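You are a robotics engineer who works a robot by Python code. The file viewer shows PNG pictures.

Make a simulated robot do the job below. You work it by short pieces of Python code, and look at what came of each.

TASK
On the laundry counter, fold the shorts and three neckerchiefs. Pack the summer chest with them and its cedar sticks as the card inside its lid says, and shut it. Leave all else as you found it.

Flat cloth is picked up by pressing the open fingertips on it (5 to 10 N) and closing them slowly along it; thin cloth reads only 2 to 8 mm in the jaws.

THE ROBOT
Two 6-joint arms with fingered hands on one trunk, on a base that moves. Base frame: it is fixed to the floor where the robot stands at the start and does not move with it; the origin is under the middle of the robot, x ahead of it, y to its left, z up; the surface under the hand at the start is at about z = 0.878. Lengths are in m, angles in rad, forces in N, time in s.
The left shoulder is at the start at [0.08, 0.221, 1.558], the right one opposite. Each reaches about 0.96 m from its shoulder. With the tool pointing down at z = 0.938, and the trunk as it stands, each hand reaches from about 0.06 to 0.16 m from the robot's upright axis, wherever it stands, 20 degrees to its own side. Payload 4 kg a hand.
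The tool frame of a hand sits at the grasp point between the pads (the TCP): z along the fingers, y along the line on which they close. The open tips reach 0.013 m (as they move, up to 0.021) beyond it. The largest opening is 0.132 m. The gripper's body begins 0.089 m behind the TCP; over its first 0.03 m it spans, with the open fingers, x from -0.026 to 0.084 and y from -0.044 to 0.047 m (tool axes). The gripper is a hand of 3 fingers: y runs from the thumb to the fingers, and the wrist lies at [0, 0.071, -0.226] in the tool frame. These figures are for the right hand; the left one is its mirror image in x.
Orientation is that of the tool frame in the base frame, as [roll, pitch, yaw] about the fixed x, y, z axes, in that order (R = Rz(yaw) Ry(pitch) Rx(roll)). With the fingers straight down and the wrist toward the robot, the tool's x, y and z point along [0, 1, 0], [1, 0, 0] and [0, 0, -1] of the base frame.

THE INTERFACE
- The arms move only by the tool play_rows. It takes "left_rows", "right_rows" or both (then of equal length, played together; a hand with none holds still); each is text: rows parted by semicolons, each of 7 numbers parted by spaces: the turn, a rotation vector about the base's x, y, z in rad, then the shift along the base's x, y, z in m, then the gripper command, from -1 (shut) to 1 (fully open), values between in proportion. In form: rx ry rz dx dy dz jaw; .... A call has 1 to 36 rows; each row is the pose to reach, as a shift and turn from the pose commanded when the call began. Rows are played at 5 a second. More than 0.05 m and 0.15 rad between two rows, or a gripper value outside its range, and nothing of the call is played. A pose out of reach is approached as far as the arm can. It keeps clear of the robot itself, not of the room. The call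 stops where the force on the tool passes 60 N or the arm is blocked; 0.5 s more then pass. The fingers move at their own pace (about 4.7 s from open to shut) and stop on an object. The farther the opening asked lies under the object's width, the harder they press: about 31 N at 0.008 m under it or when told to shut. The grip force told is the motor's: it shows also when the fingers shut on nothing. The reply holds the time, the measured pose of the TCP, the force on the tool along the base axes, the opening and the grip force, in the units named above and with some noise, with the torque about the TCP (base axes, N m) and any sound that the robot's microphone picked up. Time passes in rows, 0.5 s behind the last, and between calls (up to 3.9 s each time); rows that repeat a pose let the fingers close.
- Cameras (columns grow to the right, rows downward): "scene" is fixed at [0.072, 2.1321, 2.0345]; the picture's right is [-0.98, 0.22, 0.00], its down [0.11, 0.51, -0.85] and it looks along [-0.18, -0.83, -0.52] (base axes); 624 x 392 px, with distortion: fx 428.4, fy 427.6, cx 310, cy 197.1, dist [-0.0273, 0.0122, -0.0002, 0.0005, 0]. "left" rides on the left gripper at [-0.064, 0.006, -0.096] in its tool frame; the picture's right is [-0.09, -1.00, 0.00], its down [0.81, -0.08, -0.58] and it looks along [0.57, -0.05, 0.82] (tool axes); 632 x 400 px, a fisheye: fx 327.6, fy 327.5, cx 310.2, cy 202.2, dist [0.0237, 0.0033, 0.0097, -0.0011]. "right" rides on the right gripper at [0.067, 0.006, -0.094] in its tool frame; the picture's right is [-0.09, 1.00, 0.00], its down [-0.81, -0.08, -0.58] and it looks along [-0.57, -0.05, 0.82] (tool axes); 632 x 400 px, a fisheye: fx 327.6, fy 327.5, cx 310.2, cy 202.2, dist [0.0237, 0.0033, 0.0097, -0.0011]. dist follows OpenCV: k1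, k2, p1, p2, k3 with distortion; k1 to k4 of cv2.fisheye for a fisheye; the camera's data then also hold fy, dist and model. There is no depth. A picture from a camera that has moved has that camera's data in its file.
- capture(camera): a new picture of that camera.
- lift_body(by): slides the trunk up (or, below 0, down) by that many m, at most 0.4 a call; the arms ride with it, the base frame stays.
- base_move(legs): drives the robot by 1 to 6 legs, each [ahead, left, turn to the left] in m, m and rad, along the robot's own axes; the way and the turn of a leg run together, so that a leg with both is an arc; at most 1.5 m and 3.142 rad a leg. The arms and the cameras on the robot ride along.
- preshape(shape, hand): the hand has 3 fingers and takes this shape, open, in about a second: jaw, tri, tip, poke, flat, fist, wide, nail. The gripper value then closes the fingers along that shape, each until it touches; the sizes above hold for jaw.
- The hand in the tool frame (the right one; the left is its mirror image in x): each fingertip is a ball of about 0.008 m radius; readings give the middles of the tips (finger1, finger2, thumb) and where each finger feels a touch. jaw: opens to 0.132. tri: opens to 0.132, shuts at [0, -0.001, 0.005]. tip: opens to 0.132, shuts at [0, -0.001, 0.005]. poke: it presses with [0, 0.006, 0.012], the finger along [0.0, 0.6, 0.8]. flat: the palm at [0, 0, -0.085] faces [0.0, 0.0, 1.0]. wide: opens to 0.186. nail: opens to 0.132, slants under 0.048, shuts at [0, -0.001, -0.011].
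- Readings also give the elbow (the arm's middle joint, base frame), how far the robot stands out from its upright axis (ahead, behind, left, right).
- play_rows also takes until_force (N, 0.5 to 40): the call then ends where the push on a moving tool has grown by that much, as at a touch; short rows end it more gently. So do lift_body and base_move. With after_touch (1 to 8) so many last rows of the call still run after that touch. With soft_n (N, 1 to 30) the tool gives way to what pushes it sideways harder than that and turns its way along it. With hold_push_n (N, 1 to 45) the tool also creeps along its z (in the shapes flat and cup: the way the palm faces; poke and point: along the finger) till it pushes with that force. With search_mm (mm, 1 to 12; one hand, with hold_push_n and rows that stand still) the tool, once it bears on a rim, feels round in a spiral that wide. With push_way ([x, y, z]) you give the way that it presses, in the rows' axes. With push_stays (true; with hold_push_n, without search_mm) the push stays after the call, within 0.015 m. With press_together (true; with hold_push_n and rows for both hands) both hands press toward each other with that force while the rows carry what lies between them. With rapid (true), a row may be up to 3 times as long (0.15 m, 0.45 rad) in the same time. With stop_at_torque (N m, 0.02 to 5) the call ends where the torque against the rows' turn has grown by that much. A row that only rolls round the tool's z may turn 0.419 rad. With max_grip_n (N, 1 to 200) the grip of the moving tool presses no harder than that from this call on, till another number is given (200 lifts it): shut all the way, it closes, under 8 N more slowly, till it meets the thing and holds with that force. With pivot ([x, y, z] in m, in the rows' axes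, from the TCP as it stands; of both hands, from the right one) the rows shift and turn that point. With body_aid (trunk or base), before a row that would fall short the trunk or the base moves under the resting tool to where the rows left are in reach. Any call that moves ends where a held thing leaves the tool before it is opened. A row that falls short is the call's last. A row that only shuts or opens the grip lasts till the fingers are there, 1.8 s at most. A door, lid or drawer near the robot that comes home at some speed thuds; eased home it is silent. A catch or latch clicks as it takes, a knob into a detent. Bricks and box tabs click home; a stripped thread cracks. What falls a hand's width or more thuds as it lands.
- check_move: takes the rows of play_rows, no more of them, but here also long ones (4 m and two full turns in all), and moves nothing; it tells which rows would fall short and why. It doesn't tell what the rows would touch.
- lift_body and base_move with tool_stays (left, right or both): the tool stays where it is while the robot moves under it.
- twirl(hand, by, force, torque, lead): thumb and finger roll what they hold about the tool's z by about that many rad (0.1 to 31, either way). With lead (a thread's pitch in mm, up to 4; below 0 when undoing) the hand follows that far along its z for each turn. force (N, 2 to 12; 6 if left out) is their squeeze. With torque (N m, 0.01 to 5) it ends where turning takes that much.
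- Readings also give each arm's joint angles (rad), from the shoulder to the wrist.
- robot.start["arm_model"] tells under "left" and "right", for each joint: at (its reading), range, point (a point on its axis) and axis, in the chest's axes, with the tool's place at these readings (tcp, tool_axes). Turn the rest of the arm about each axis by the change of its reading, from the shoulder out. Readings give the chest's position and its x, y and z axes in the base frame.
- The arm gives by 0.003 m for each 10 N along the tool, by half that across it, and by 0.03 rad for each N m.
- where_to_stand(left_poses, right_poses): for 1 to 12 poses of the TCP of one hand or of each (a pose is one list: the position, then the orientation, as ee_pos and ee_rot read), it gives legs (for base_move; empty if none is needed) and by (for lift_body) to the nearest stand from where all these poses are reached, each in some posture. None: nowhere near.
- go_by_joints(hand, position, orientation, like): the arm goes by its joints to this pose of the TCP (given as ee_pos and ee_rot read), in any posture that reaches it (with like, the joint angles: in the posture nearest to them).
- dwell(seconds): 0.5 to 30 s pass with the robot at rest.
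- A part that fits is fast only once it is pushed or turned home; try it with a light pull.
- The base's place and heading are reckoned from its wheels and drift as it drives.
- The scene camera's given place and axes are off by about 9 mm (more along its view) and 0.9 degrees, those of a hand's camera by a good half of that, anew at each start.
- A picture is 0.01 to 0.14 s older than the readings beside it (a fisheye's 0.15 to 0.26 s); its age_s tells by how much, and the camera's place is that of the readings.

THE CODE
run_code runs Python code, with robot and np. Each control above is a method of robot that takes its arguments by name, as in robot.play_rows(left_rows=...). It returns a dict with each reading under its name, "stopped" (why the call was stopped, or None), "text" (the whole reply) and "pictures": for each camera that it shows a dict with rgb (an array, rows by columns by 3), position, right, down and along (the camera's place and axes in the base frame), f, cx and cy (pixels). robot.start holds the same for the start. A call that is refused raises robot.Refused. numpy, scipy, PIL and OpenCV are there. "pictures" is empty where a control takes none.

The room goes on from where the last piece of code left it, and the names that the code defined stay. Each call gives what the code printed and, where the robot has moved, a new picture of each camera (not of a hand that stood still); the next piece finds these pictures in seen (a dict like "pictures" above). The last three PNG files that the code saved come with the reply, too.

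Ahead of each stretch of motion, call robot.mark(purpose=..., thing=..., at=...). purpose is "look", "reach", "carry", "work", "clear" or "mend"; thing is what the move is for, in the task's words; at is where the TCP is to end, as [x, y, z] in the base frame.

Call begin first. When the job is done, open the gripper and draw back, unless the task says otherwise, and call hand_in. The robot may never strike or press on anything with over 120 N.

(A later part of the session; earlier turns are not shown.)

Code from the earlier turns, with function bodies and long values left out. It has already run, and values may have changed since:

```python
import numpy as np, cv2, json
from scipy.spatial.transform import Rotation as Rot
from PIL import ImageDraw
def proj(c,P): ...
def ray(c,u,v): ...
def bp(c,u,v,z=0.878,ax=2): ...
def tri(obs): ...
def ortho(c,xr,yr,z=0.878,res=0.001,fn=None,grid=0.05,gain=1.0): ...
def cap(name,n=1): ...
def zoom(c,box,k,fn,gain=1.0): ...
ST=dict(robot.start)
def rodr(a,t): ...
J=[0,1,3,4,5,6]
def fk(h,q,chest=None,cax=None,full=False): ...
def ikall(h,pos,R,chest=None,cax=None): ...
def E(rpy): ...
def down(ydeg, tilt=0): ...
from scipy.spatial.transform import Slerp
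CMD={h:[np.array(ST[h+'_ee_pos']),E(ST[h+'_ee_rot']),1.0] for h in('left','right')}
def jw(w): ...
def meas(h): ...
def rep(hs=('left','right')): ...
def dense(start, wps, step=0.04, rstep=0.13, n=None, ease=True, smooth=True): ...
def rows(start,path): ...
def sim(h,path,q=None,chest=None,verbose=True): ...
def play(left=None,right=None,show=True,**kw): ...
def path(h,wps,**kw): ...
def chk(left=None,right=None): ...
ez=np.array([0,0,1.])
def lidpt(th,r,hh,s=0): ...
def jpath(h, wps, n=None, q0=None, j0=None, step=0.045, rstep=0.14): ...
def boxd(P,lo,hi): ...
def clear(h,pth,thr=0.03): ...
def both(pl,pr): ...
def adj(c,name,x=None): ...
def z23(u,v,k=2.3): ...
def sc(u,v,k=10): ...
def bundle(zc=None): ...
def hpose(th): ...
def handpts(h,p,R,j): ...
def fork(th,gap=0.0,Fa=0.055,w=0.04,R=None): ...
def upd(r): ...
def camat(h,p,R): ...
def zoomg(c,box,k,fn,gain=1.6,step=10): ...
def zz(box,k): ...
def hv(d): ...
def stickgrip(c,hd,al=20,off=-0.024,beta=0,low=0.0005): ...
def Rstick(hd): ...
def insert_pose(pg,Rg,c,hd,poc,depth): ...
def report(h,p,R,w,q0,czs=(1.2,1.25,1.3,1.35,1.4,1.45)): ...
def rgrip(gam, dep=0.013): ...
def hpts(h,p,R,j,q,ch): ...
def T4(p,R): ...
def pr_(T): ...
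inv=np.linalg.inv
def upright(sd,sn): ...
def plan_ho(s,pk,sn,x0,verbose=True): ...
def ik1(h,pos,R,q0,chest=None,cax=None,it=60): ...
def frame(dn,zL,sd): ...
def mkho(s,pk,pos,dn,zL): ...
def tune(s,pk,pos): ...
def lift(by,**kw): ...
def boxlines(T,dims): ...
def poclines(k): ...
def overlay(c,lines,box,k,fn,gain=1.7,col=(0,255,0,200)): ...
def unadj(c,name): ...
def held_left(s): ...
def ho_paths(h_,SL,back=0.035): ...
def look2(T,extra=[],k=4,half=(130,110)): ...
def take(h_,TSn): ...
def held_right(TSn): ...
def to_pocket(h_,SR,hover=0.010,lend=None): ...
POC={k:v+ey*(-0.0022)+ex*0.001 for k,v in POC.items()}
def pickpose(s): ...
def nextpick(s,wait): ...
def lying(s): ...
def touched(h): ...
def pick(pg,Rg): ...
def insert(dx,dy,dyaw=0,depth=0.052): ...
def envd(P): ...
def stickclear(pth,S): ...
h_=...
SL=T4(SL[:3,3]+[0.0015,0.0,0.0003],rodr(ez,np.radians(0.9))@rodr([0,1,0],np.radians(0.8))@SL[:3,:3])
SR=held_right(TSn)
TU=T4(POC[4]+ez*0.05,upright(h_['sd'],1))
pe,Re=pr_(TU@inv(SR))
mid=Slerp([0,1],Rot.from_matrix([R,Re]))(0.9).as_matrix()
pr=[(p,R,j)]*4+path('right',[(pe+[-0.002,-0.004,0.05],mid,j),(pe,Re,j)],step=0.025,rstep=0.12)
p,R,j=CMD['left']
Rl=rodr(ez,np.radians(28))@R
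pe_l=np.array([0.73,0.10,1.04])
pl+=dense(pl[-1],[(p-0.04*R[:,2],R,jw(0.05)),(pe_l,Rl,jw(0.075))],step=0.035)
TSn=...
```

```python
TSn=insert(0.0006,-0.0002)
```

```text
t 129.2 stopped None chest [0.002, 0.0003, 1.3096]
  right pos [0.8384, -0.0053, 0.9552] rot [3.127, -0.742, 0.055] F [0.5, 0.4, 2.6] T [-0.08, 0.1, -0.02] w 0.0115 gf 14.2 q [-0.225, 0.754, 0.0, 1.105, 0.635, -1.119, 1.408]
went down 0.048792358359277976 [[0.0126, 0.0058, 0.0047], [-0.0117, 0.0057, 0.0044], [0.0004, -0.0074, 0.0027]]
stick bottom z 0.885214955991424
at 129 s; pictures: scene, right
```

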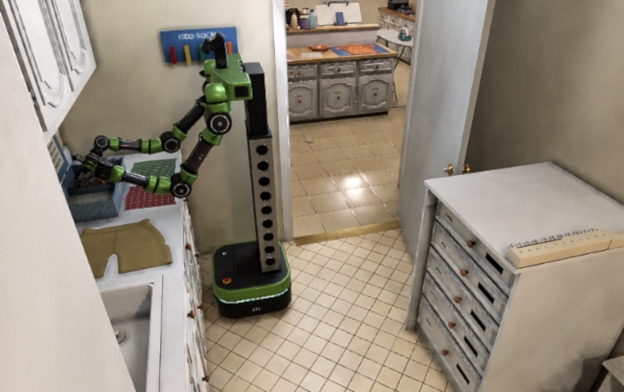

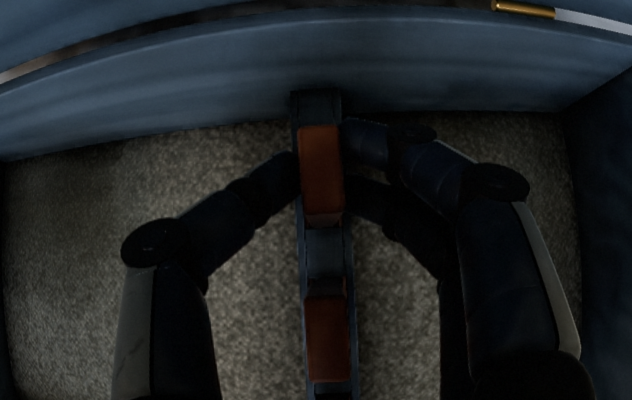

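```python
STICKX=0.016
def save_state(): return {h:[CMD[h][0].copy(),CMD[h][1].copy(),CMD[h][2]] for h in CMD},dict(ST)
p,R,j=CMD['right']
pr0=[(p,R,jw(0.02)),(p,R,jw(0.028))];pr0+=dense(pr0[-1],[(p-0.035*R[:,2]+[0,0,0.008],R,jw(0.032))],step=0.02)
# dry run of what follows the trunk's rise
bak=save_state()
qr=sim('right',pr0,verbose=False)[0][-1]
ST['chest position']=[0.002,0,1.4595];ST['right_joint angles']=qr
CMD['right']=[pr0[-1][0]+[0,0,0.15],R,pr0[-1][2]];CMD['left']=[CMD['left'][0]+[0,0,0.15],CMD['left'][1],CMD['left'][2]]
def ikq(h,p,R,q0):
    q,e=ik1(h,np.array(p,float),R,q0,it=150)
    if e>1e-3: print('IK FAIL',h,p,e)
    return q
RLc=down(-170,0);RRc=down(180,0)
for x,z in((0.372,0.95),(0.372,0.893),(0.46,0.96),(0.55,0.90)):
    print(x,z,ikq('left',[x,0.178,z],RLc,[0,0,0,1.8,-0.1,-1.1,-2.8])[J].round(2),ikq('right',[x,-0.005,z],RRc,[0,0,0,1.8,-0.4,-1.1,-2.4])[J].round(2))
qL=ikq('left',[0.375,0.178,0.96],RLc,[0,0,0,1.8,-0.1,-1.1,-2.8]);qR=ikq('right',[0.378,-0.005,0.96],RRc,[0,0,0,1.8,-0.4,-1.1,-2.4])
pl=jpath('left',[(qL,jw(0.03))],rstep=0.145);pr=jpath('right',[(qR,jw(0.03))],rstep=0.145)
N=max(len(pl),len(pr));pl=jpath('left',[(qL,jw(0.03))],n=N,rstep=0.145);pr=jpath('right',[(qR,jw(0.03))],n=N,rstep=0.145)
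clear('left',pl);clear('right',pr);both(pl,pr)
print(np.array([np.r_[a[0],b[0]] for a,b in zip(pl,pr)])[::3])
CMD.update(bak[0]);ST.update(bak[1])
```

```text
0.372 0.95 [-0.24 -0.38  2.3  -0.28 -1.27 -2.73] [-0.77 -0.16  2.11 -0.47 -1.43 -2.43]
0.372 0.893 [-0.24 -0.41  2.15 -0.3  -1.1  -2.68] [-0.77 -0.19  1.97 -0.49 -1.28 -2.35]
0.46 0.96 [-0.18 -0.13  2.12 -0.23 -1.33 -2.81] [-0.61  0.03  1.95 -0.38 -1.39 -2.58]
0.55 0.9 [-0.14  0.07  1.73 -0.22 -1.13 -2.81] [-0.5   0.2   1.56 -0.34 -1.15 -2.6 ]
left n 34 bad rows [] maxerr 0.0000 max dq 0.13 qend [-0.24 -0.37  2.32 -0.27 -1.3  -2.74] q5 range -1.59 -1.3 wrist [0.31 0.17 1.18] [0.61 0.28 1.28]
   near: {}
right n 34 bad rows [] maxerr 0.0000 max dq 0.12 qend [-0.76 -0.14  2.13 -0.46 -1.45 -2.46] q5 range -1.45 -1.23 wrist [ 0.31 -0.08  1.19] [0.66 0.01 1.3 ]
   near: {}
   arms apart: (-0.037, 14, (np.int64(9), np.int64(11)))
[[ 0.731   0.0993  1.1868  0.8136 -0.0035  1.138 ]
 [ 0.7293  0.0925  1.1727  0.8053  0.015   1.1363]
 [ 0.7143  0.0798  1.163   0.7864  0.0427  1.1365]
 [ 0.6874  0.0619  1.1517  0.7554  0.0761  1.1332]
 [ 0.6509  0.0422  1.1343  0.7127  0.1096  1.1224]
 [ 0.6077  0.026   1.1086  0.6604  0.1369  1.1025]
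 [ 0.561   0.0187  1.0756  0.6022  0.1521  1.0743]
 [ 0.5139  0.0246  1.0386  0.5427  0.1509  1.0409]
 [ 0.4694  0.0462  1.003   0.4866  0.1313  1.0073]
 [ 0.4298  0.0829  0.9749  0.4382  0.0943  0.9793]
 [ 0.3968  0.1318  0.9597  0.4005  0.0436  0.9624]
 [ 0.375   0.178   0.96    0.378  -0.005   0.96  ]]
at 129 s; pictures: none, as the robot has not moved
```

```python
robot.mark(purpose='clear',thing='cedar stick',at=(pr0[-1][0]+[0,0,0.15]).tolist())
r=play(right=pr0)
r=lift(0.15)
qL=ikq('left',[0.375,0.178,0.96],RLc,[0,0,0,1.8,-0.1,-1.1,-2.8]);qR=ikq('right',[0.378,-0.005,0.96],RRc,[0,0,0,1.8,-0.4,-1.1,-2.4])
def midq(h,qe,q0,t=0.5):
    q=np.array(ST[h+'_joint angles'])*(1-t)+qe*t;q[0]=q0;return q
wl=[(midq('left',qL,0.22,0.55),None),(qL,jw(0.03))];wr=[(midq('right',qR,0.12,0.35),None),(midq('right',qR,-0.1,0.7),None),(qR,jw(0.03))]
pl=jpath('left',wl,rstep=0.147);pr=jpath('right',wr,rstep=0.147)
N=max(len(pl),len(pr));pl=jpath('left',wl,n=N,rstep=0.147);pr=jpath('right',wr,n=N,rstep=0.147)
clear('left',pl);clear('right',pr);both(pl,pr)
print(np.array([np.r_[a[0],b[0]] for a,b in zip(pl,pr)])[::3]);chk(pl,pr)
```

```text
t 131.6 stopped None chest [0.0022, 0.0003, 1.3095]
  right pos [0.8144, -0.0058, 0.9879] rot [3.127, -0.74, 0.055] F [0.6, 0.4, 0.3] T [-0.05, 0.07, -0.06] w 0.0308 gf 0.0 q [-0.234, 0.709, 0.0, 1.288, 0.595, -1.229, 1.503]
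t 134.1 stopped None chest [0.0028, 0.0004, 1.4597]
  left pos [0.7304, 0.0986, 1.1886] rot [-2.688, 0.949, 3.015] F [-2.5, -1.8, -2.1] T [-0.02, -0.43, 0.37] w 0.0736 gf 0.1 q [0.106, 0.515, 0.0, 1.578, 1.307, -1.593, 1.112]
  right pos [0.8151, -0.0063, 1.1374] rot [3.127, -0.74, 0.055] F [0.0, 0.9, 0.1] T [-0.13, -0.05, -0.11] w 0.0308 gf 0.0 q [-0.232, 0.709, 0.0, 1.288, 0.597, -1.229, 1.501]
left n 35 bad rows [] maxerr 0.0000 max dq 0.13 qend [-0.24 -0.37  2.32 -0.27 -1.3  -2.74] q5 range -1.59 -1.3 wrist [0.31 0.17 1.18] [0.61 0.31 1.28]
   near: {}
right n 35 bad rows [] maxerr 0.0000 max dq 0.15 qend [-0.76 -0.14  2.13 -0.46 -1.45 -2.45] q5 range -1.45 -1.23 wrist [ 0.31 -0.28  1.19] [ 0.67 -0.    1.3 ]
   near: {'chest': (0.014, 'th', 22)}
   arms apart: (0.047, 0, (np.int64(2), np.int64(10)))
[[ 0.7331  0.1079  1.1855  0.821  -0.0277  1.1367]
 [ 0.7386  0.1545  1.1717  0.8402 -0.1594  1.1353]
 [ 0.7277  0.1821  1.1621  0.8296 -0.2539  1.1357]
 [ 0.7047  0.1913  1.1504  0.8059 -0.2786  1.1297]
 [ 0.6729  0.1879  1.1318  0.7774 -0.2522  1.1139]
 [ 0.6345  0.1805  1.1042  0.7408 -0.2041  1.0888]
 [ 0.5909  0.1747  1.0692  0.6936 -0.1542  1.0575]
 [ 0.544   0.1628  1.0328  0.6369 -0.1129  1.0245]
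 [ 0.4959  0.1533  1.0003  0.5743 -0.0802  0.9953]
 [ 0.4499  0.1517  0.9756  0.5098 -0.0525  0.974 ]
 [ 0.4097  0.1596  0.9613  0.4471 -0.0298  0.9622]
 [ 0.379   0.175   0.9591  0.3877 -0.0087  0.9597]]
left hand would fall short: row 27, 28, 29, 30, 31, 32, 33, 34, 35 (row 27: joint 5 at its end (1 is at the shoulder); short by 0.013 m and 4.608 rad; another posture of the arm reaches the last pose; with body_aid the robot looks for a place from which the rows are in reach)
right hand would fall short: row 25, 26, 27, 28, 29, 30, 31, 32, 33, 34, 35 (row 25: joint 6 at its end (1 is at the shoulder); short by 0.008 m and 1.676 rad; another posture of the arm reaches the last pose; with body_aid the robot looks for a place from which the rows are in reach)
left fingertips at the last pose, as now bent (base frame): [[0.328, 0.182, 0.956], [0.332, 0.159, 0.956], [0.42, 0.186, 0.957]]
right fingertips at the last pose, as now bent (base frame): [[0.353, -0.017, 0.956], [0.353, 0.007, 0.956], [0.402, -0.005, 0.957]]
at 134 s; pictures: scene, right, left
```

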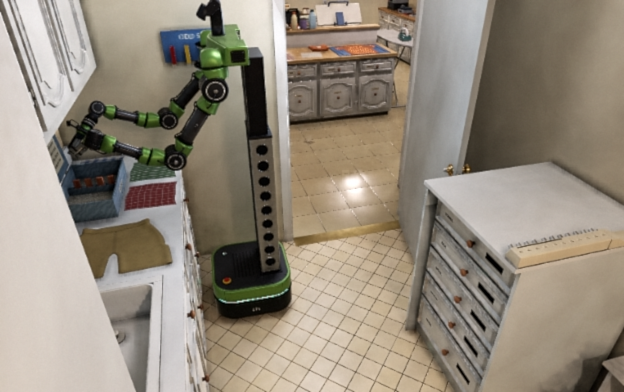

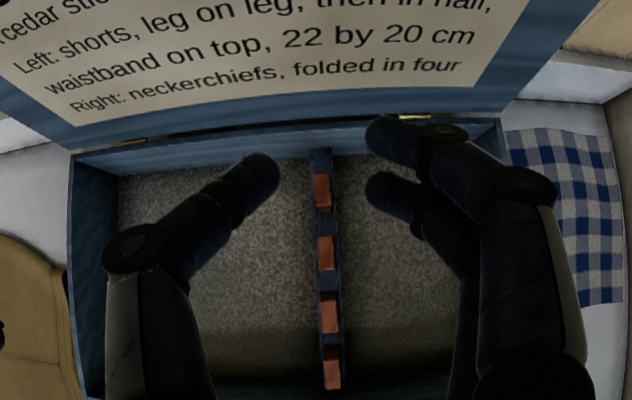

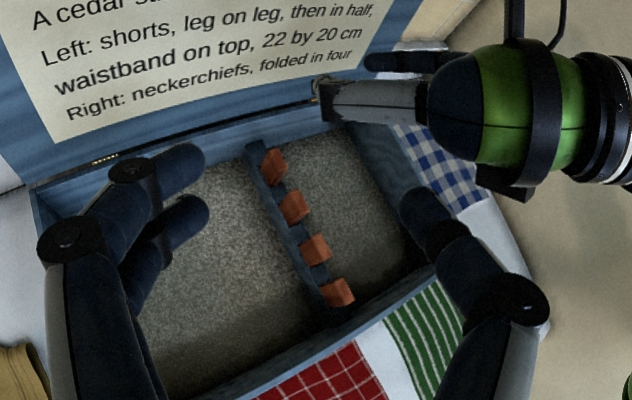

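```python
def rows(start,path):
    out=[];prev=np.zeros(3)
    for p,R,j in path:
        v=Rot.from_matrix(R@start[1].T).as_rotvec();n=np.linalg.norm(v)
        if n>1e-6:
            v2=v*(1-2*np.pi/n)
            if np.linalg.norm(v2-prev)<np.linalg.norm(v-prev): v=v2
        prev=v;out.append(' '.join('%.5f'%x for x in np.r_[v,p-start[0],np.clip(j,-1,1)]))
    return '; '.join(out)
def raise_mid(h,q,dz):
    p,R=fk(h,q);return ikq(h,p+[0,0,dz],R,q)
qL=ikq('left',[0.375,0.178,0.95],RLc,[0,0,0,1.8,-0.1,-1.1,-2.8]);qR=ikq('right',[0.378,-0.005,0.95],RRc,[0,0,0,1.8,-0.4,-1.1,-2.4])
wl=[(raise_mid('left',midq('left',qL,0.2,0.55),0.02),jw(0.04)),(qL,jw(0.03))];wr=[(midq('right',qR,0.0,0.35),None),(raise_mid('right',midq('right',qR,-0.2,0.7),0.035),None),(qR,jw(0.03))]
pl=jpath('left',wl,rstep=0.147);pr=jpath('right',wr,rstep=0.147)
N=max(len(pl),len(pr));pl=jpath('left',wl,n=N,rstep=0.147);pr=jpath('right',wr,n=N,rstep=0.147)
clear('left',pl);clear('right',pr);both(pl,pr);chk(pl,pr)
```

```text
left n 34 bad rows [] maxerr 0.0000 max dq 0.13 qend [-0.24 -0.38  2.29 -0.28 -1.27 -2.73] q5 range -1.59 -1.27 wrist [0.31 0.17 1.18] [0.61 0.31 1.29]
   near: {}
right n 34 bad rows [] maxerr 0.0000 max dq 0.14 qend [-0.76 -0.15  2.11 -0.46 -1.43 -2.44] q5 range -1.47 -1.23 wrist [ 0.31 -0.22  1.18] [ 0.67 -0.    1.3 ]
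   near: {}
   arms apart: (0.045, 0, (np.int64(2), np.int64(10)))
every row is in reach
left fingertips at the last pose, as now bent (base frame): [[0.328, 0.182, 0.946], [0.332, 0.159, 0.946], [0.42, 0.186, 0.947]]
right fingertips at the last pose, as now bent (base frame): [[0.353, -0.017, 0.946], [0.353, 0.007, 0.946], [0.402, -0.005, 0.947]]
at 134 s; pictures: scene
```

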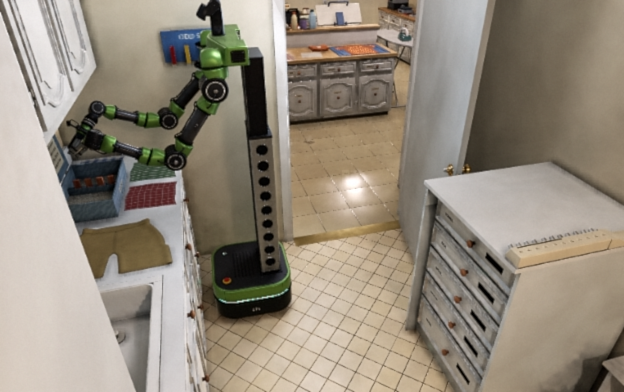

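```python
robot.mark(purpose='reach',thing='red neckerchief',at=[0.372,0.178,0.894])
r=play(left=pl,right=pr)
def orthos(xr,yr,z=0.881,res=0.0005,hs=('left','right'),n=6,gain=1.5,marks=None):
    out={}
    for h,fn in zip(hs,('a.png','b.png','c.png')):
        c=adj(cap(h,n),h);im=ortho(c,xr,yr,z=z,res=res,gain=gain);out[h]=c;d=ImageDraw.Draw(im)
        for m in (marks or []):
            u=(yr[1]-m[1])/res;v=(xr[1]-m[0])/res;d.ellipse([u-4,v-4,u+4,v+4],outline=(0,255,255))
        im.save(fn)
    return out
C=orthos((0.28,0.66),(-0.1,0.28))
```

```text
t 142.1 stopped None chest [0.0007, 0.0002, 1.4597]
  left pos [0.3739, 0.1777, 0.951] rot [-3.14, 0.002, -1.394] F [0.5, 1.1, -1.5] T [-0.15, 0.0, -0.05] w 0.0292 gf 0.1 q [-0.246, -0.382, 0.0, 2.295, -0.281, -1.271, -2.724]
  right pos [0.377, -0.0044, 0.9512] rot [3.138, -0.002, -1.569] F [0.2, 0.0, 0.3] T [-0.02, 0.03, 0.0] w 0.0304 gf 0.1 q [-0.763, -0.148, 0.0, 2.105, -0.463, -1.431, -2.442]
at 142 s; pictures: scene, right, left, a.png, b.png
```

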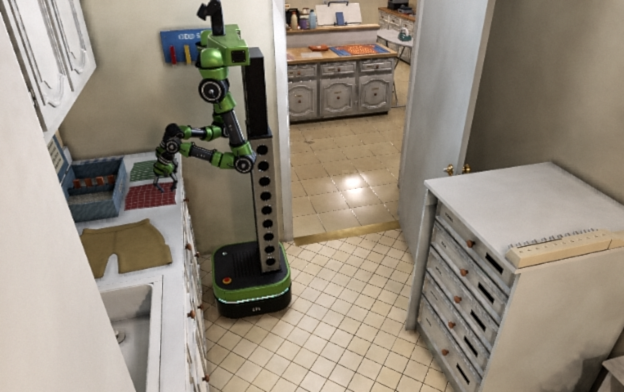

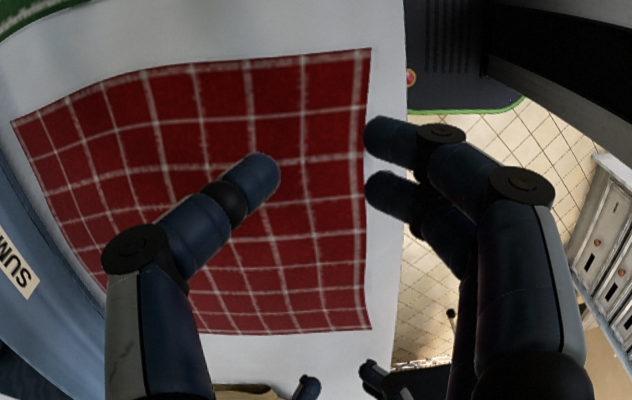

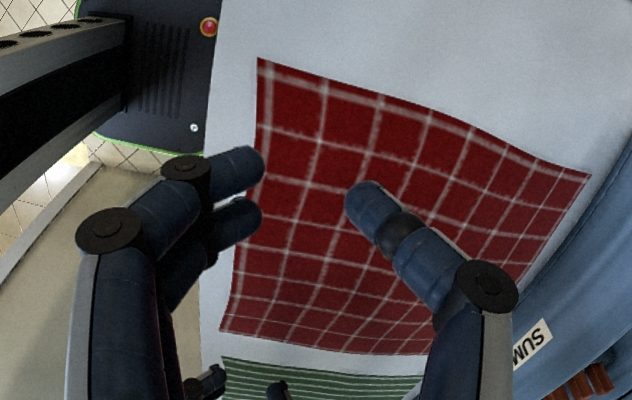

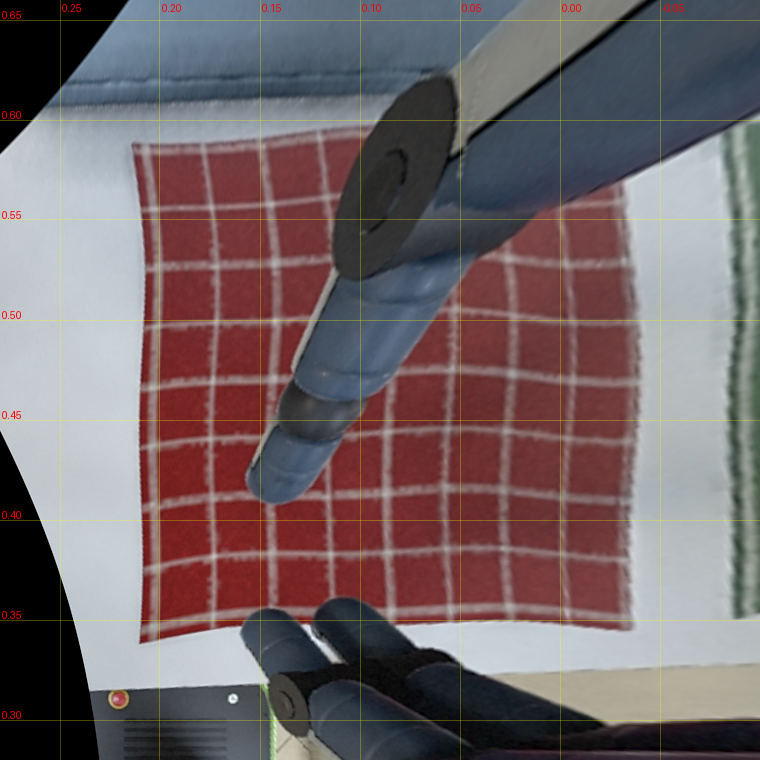

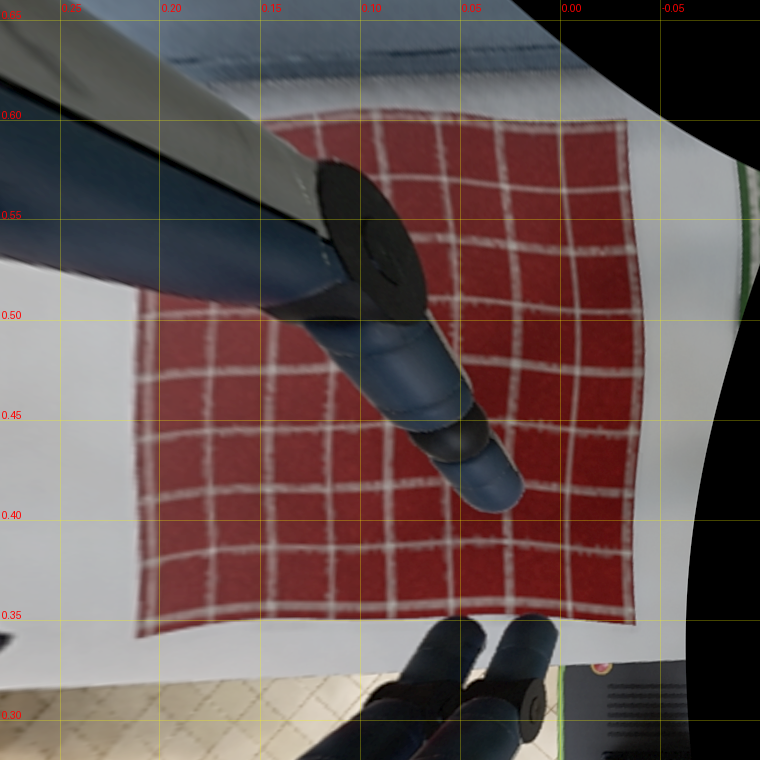

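```python
ZT=0.8955
def pinch(tg,w=0.04,F=7,zt=None,nclose=9):
    zt=ZT if zt is None else zt
    a={}
    for h,(xy,R) in tg.items():
        a[h]=path(h,[([xy[0],xy[1],zt+0.018],R,jw(w)),([xy[0],xy[1],zt+0.002],R,jw(w))],step=0.025)
    play(**a,show=False)
    a={h:[tuple(CMD[h])]*4+[(CMD[h][0],CMD[h][1],jw(x)) for x in np.linspace(w,0,nclose+1)[1:]]+[(CMD[h][0],CMD[h][1],-1)]*2 for h in tg}
    r=play(**a,hold_push_n=F,max_grip_n=200)
    for h in tg: print(h,ST[h+'_fingertips'],ST.get(h+'_touch'))
    return r
RLc=down(-170,1.5);RRc=down(181,1.5)
robot.mark(purpose='reach',thing='red neckerchief',at=[0.379,0.178,0.894])
r=pinch({'left':((0.379,0.178),RLc),'right':((0.384,-0.005),RRc)});print(r['text'][-300:])
def zooms(box=(170,60,490,300),k=3.5,hs=('left','right'),gain=1.6):
    out={}
    for h,fn in zip(hs,('a.png','b.png','c.png')):
        out[h]=adj(cap(h,5),h);zoom(out[h],box,k,fn,gain)
    return out
C=zooms()
```

```text
t 149.4 stopped None chest [-0.0005, 0.0001, 1.4598]
  left pos [0.3782, 0.1775, 0.8901] rot [3.121, 0.002, -1.395] F [1.0, 0.6, 6.6] T [-0.07, 0.13, -0.02] w 0.0092 gf 30.8 q [-0.234, -0.379, 0.0, 2.117, -0.283, -1.121, -2.691]
  right pos [0.3831, -0.0042, 0.8904] rot [3.117, -0.004, -1.557] F [-1.0, 1.3, 6.8] T [0.03, -0.01, 0.02] w 0.0046 gf 31.3 q [-0.737, -0.155, 0.0, 1.936, -0.449, -1.274, -2.4]
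left [[-0.0125, 0.007, 0.0035], [0.0122, 0.0077, 0.003], [-0.0002, -0.008, 0.0012]] [None, None, [0.0011, -0.0069, 0.0124]]
right [[0.0118, 0.0061, 0.0026], [-0.0126, 0.005, 0.0031], [0.0006, -0.0047, 0.001]] None
llow a turn about the tool's z of: [1.222, -0.349]
trunk travel left (down, up): [-0.711, 0.129]
robot x, y, heading: [-0.0019, 0.0013, -0.006]
stands out: [0.44, 0.29, 0.31, 0.32]
chest position: [-0.0005, 0.0001, 1.4598]
chest axes: [[1.0, 0.0, 0.0004], [0.0, 1.0, -0.0001], [-0.0004, 0.0001, 1.0]]
at 149 s; pictures: scene, right, left, a.png, b.png
```

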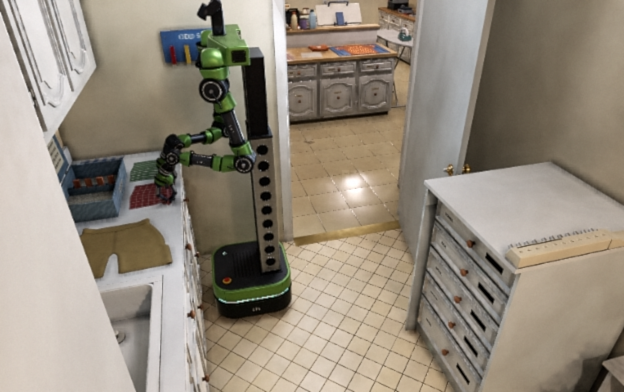

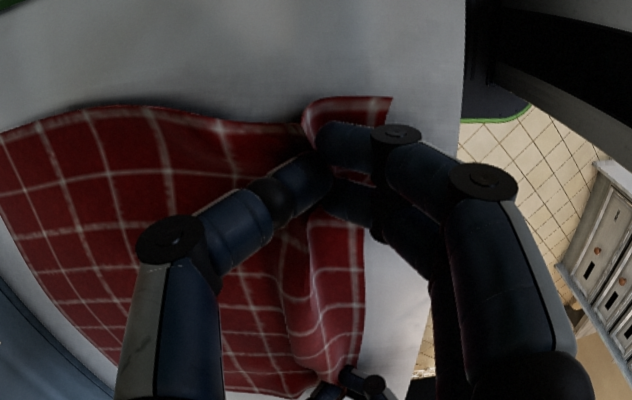

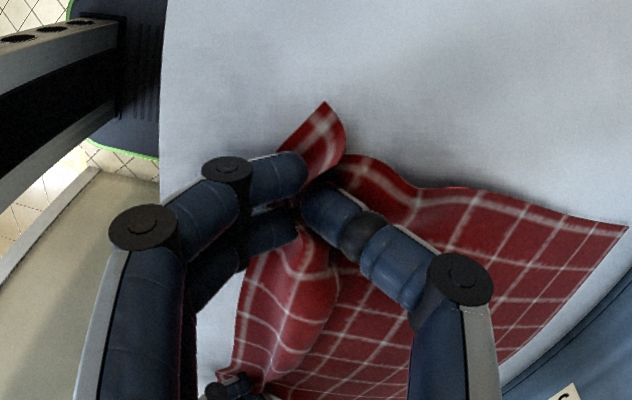

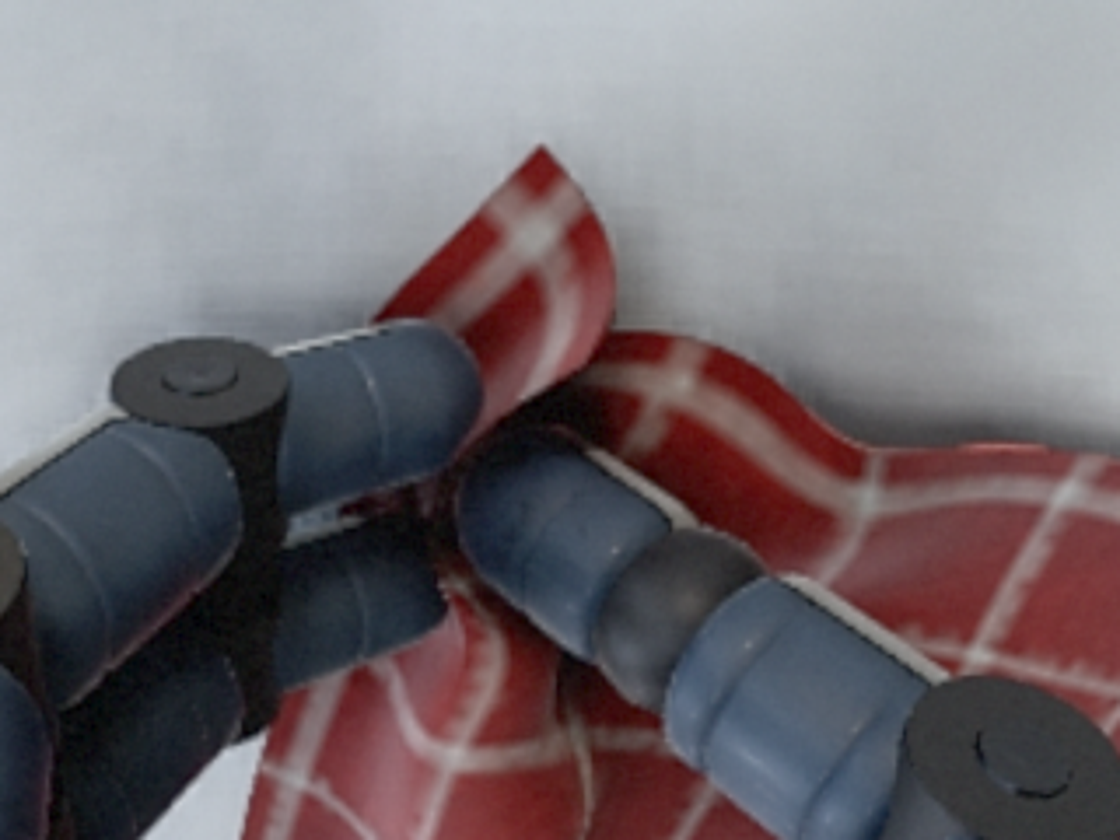

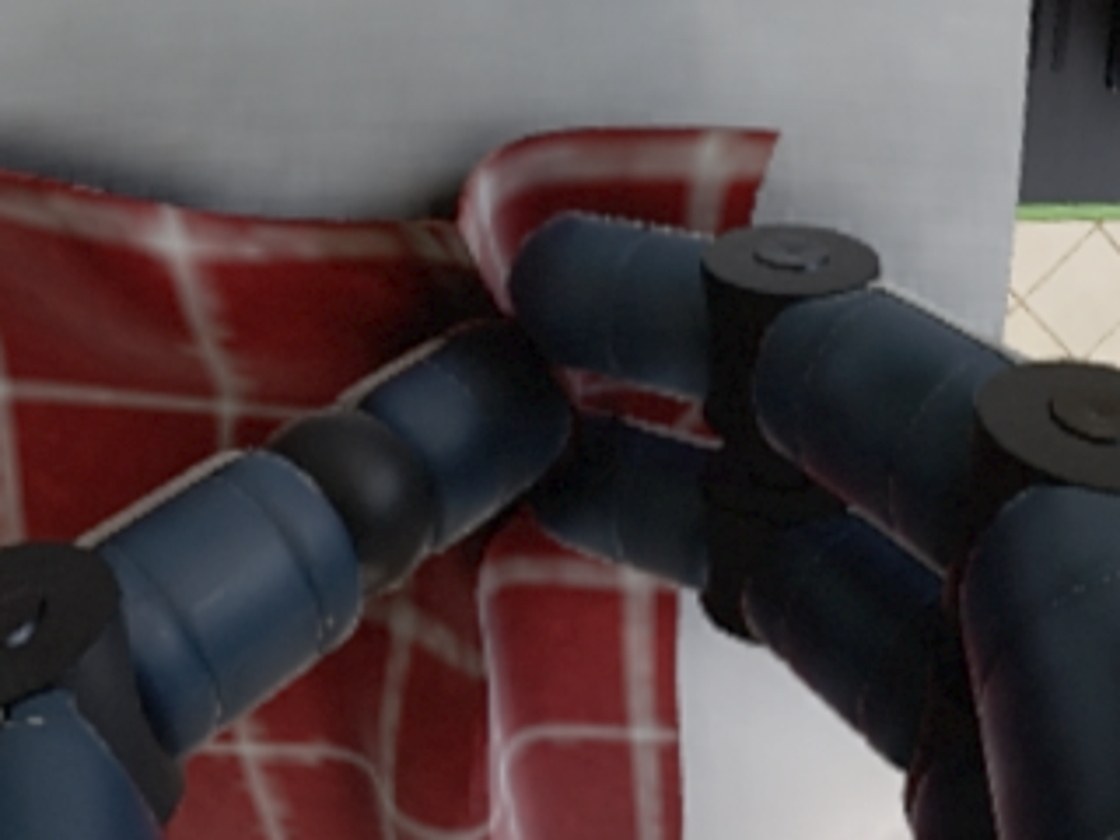

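```python
def arc(h,pts,R=None,step=0.02):
    p,R0_,j=CMD[h];R=R0_ if R is None else R
    return path(h,[(np.array(x,float),R if i==len(pts)-1 else None,j) for i,x in enumerate(pts)],step=step)
robot.mark(purpose='work',thing='red neckerchief',at=[0.545,0.18,0.9])
r=play(left=arc('left',[[0.383,0.178,0.91],[0.415,0.179,0.945]],step=0.015),right=arc('right',[[0.388,-0.004,0.91],[0.420,-0.003,0.945]],step=0.015))
C=zooms(box=(0,0,632,400),k=2)
S=adj(cap('scene',4),'scene');zoom(S,(110,150,200,220),11,'c.png',1.2)
```

```text
t 151.1 stopped None chest [0.0011, 0.0003, 1.4597]
  left pos [0.4147, 0.1796, 0.9414] rot [3.115, 0.002, -1.395] F [0.0, -1.3, -1.3] T [-0.05, -0.07, -0.04] w 0.0085 gf 30.5 q [-0.194, -0.258, 0.0, 2.178, -0.237, -1.29, -2.78]
  right pos [0.4196, -0.0033, 0.9413] rot [3.114, -0.005, -1.557] F [-0.6, 1.4, -0.2] T [0.01, -0.09, 0.02] w 0.0041 gf 30.9 q [-0.67, -0.056, 0.0, 1.99, -0.4, -1.389, -2.525]
at 151 s; pictures: scene, right, left, a.png, b.png, c.png
```

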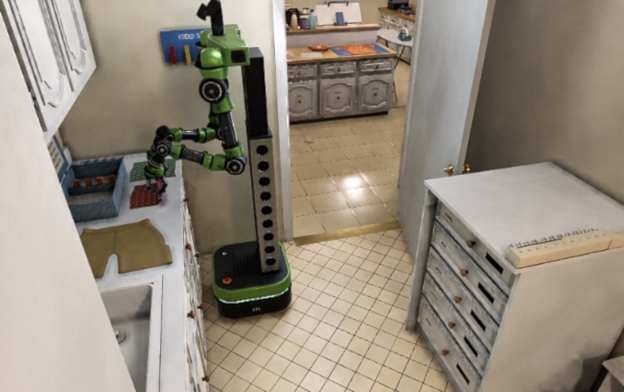

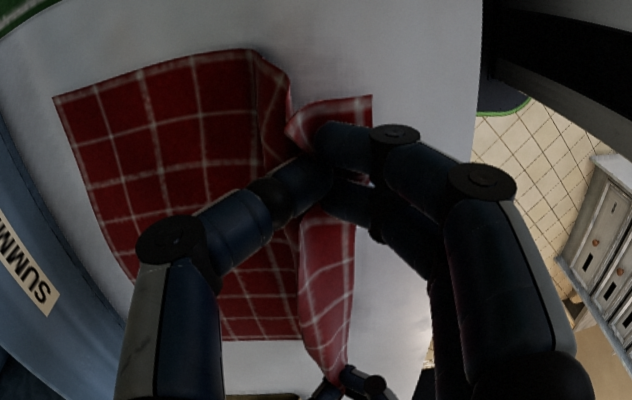

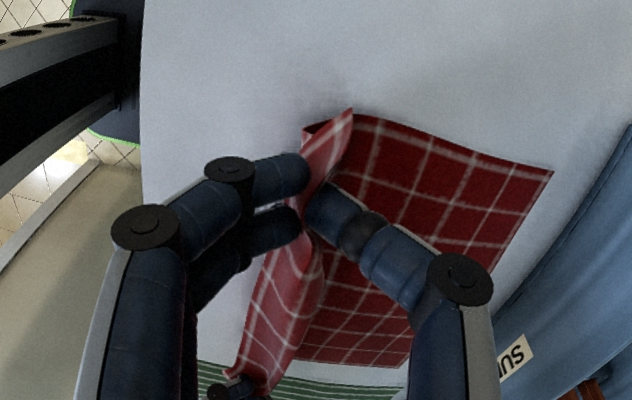

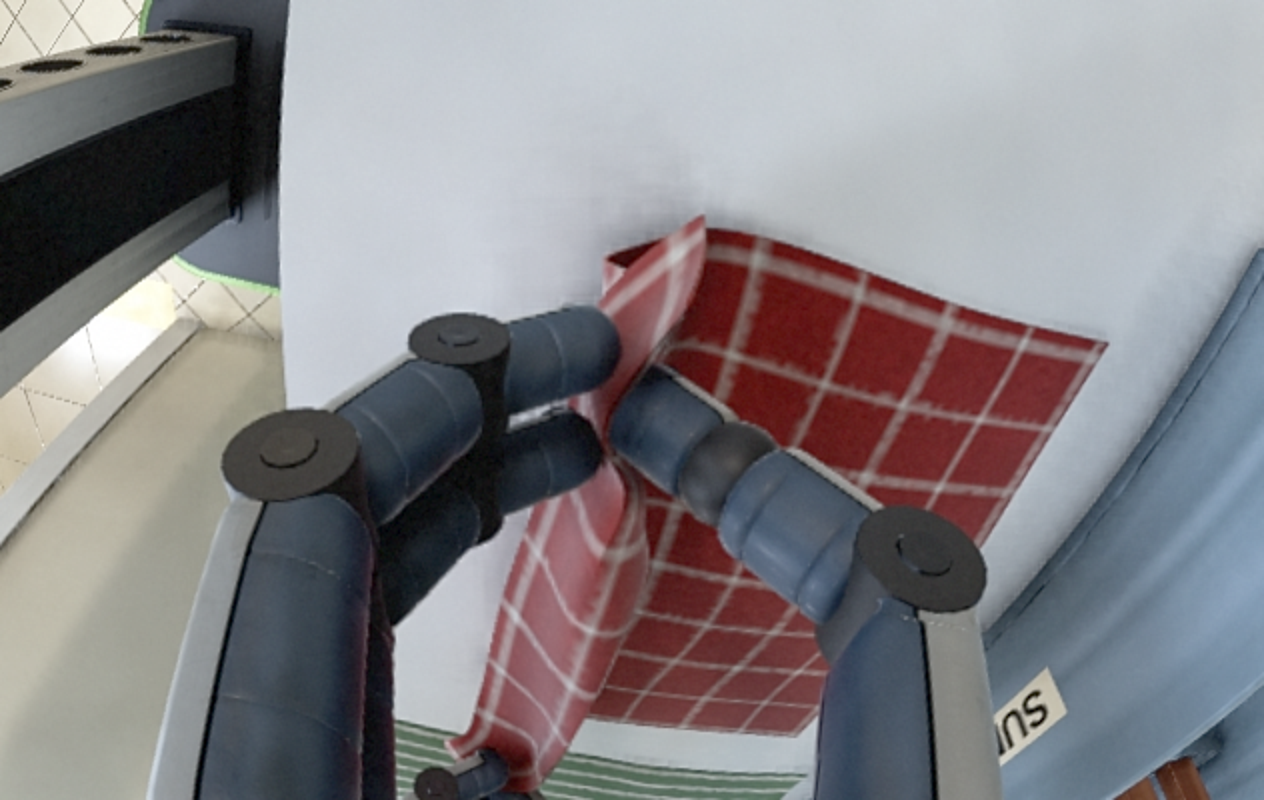

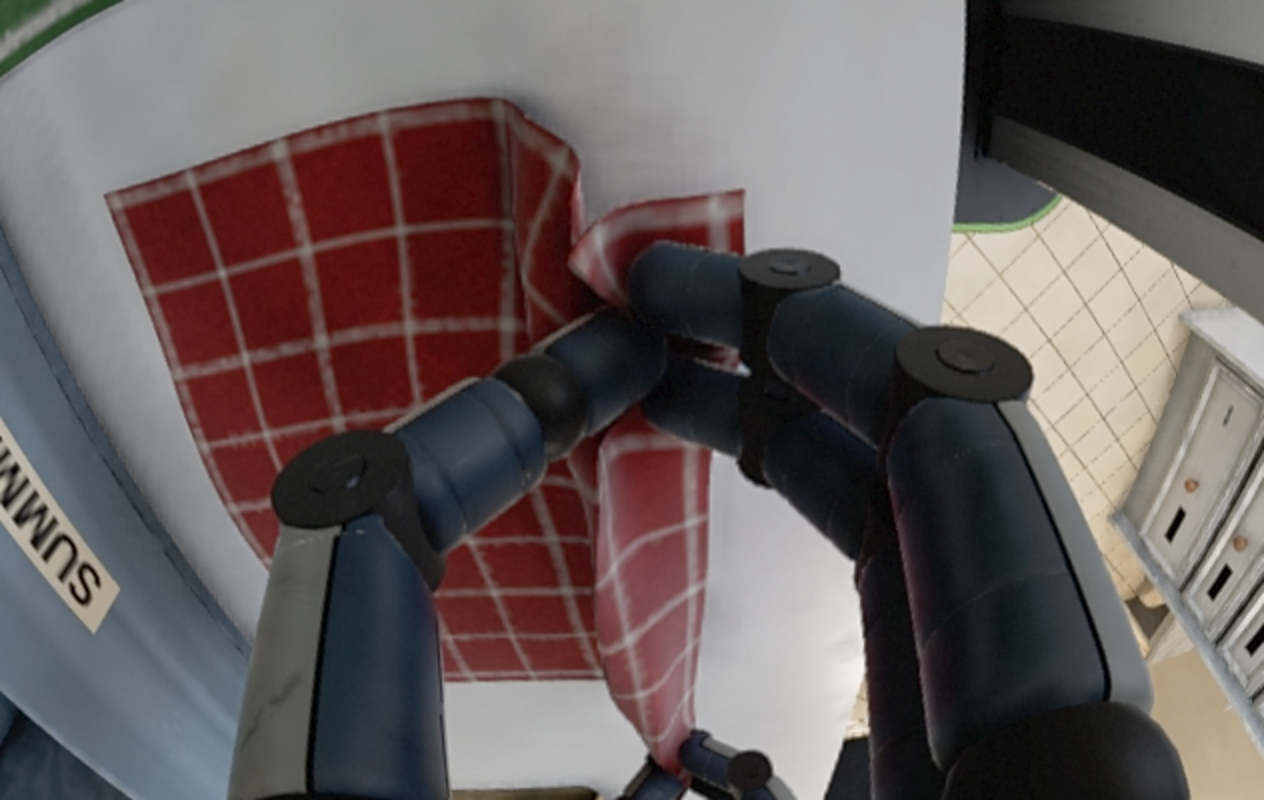

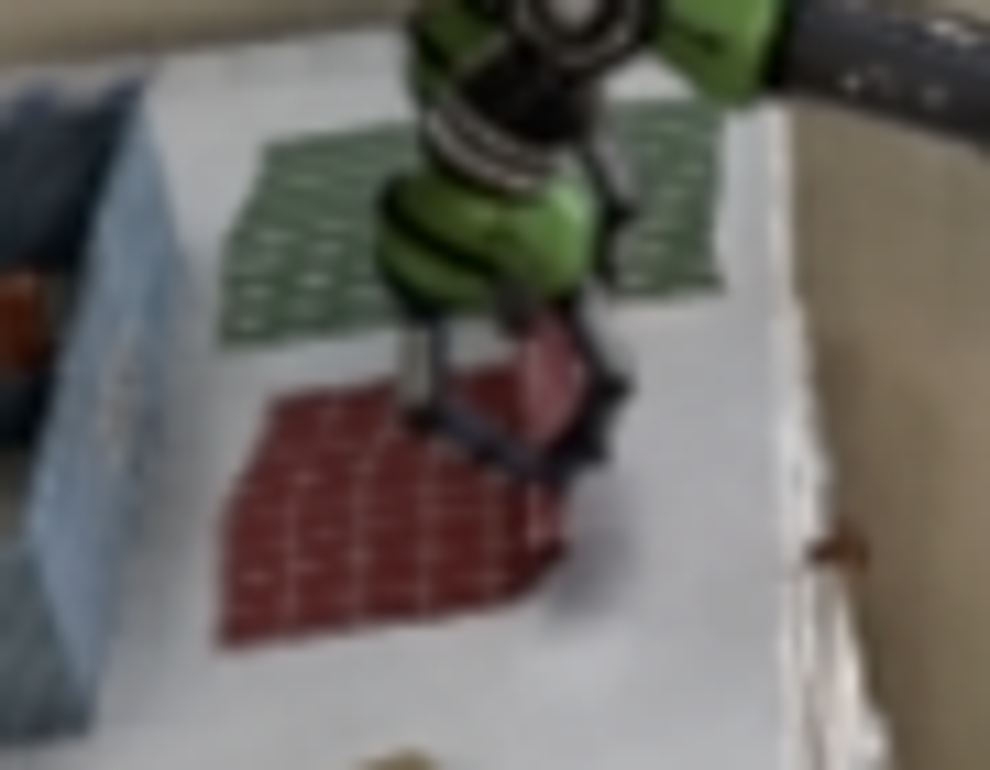

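```python
C=orthos((0.33,0.66),(-0.1,0.28))
```

```text
at 151 s; pictures: a.png, b.png
```

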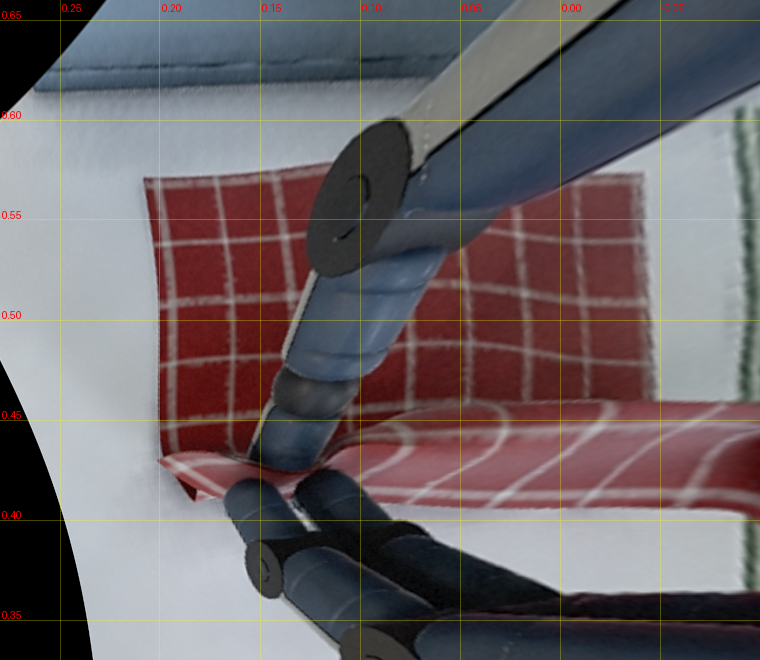

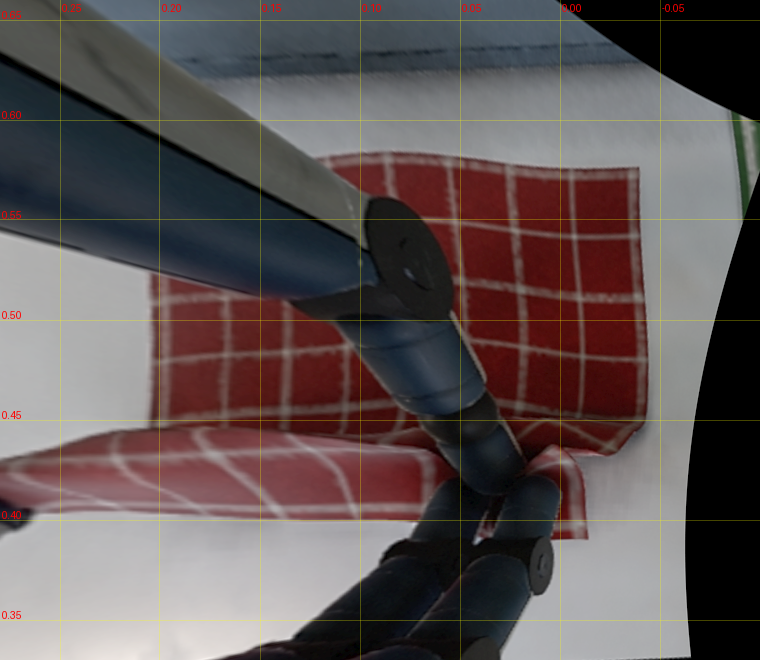

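```python
RL2=down(-170,8);RR2=down(181,8)
pl=arc('left',[[0.452,0.177,0.958],[0.50,0.176,0.938],[0.528,0.175,0.908]],RL2);pr=arc('right',[[0.456,-0.006,0.958],[0.504,-0.008,0.938],[0.532,-0.009,0.908]],RR2)
clear('left',pl);clear('right',pr)
r=play(left=pl,right=pr)
C=orthos((0.40,0.66),(-0.1,0.28),z=0.884,res=0.0004)
S=adj(cap('scene',4),'scene');zoom(S,(110,150,200,220),11,'c.png',1.2)
```

```text
left n 8 bad rows [] maxerr 0.0000 max dq 0.10 qend [-0.13  0.1   1.73 -0.16 -1.3  -2.84] q5 range -1.34 -1.29 wrist [0.36 0.16 1.14] [0.49 0.17 1.18]
   near: {'counter': (0.017, 'th', 7)}
right n 8 bad rows [] maxerr 0.0000 max dq 0.10 qend [-0.47  0.23  1.56 -0.24 -1.29 -2.68] q5 range -1.41 -1.29 wrist [ 0.36 -0.01  1.14] [ 0.49 -0.    1.18]
   near: {'counter': (0.017, 'th', 7)}
t 153.0 stopped None chest [0.0021, 0.0003, 1.4598]
  left pos [0.5283, 0.1752, 0.9044] rot [2.998, 0.004, -1.395] F [0.9, -1.4, -0.9] T [-0.1, 0.09, -0.02] w 0.0085 gf 30.9 q [-0.129, 0.093, 0.0, 1.731, -0.168, -1.293, -2.836]
  right pos [0.5324, -0.0093, 0.9043] rot [2.999, 0.003, -1.549] F [-0.6, 2.1, 0.2] T [0.02, -0.08, 0.02] w 0.0041 gf 30.8 q [-0.469, 0.225, 0.0, 1.559, -0.239, -1.281, -2.683]
at 153 s; pictures: scene, right, left, a.png, b.png, c.png
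```

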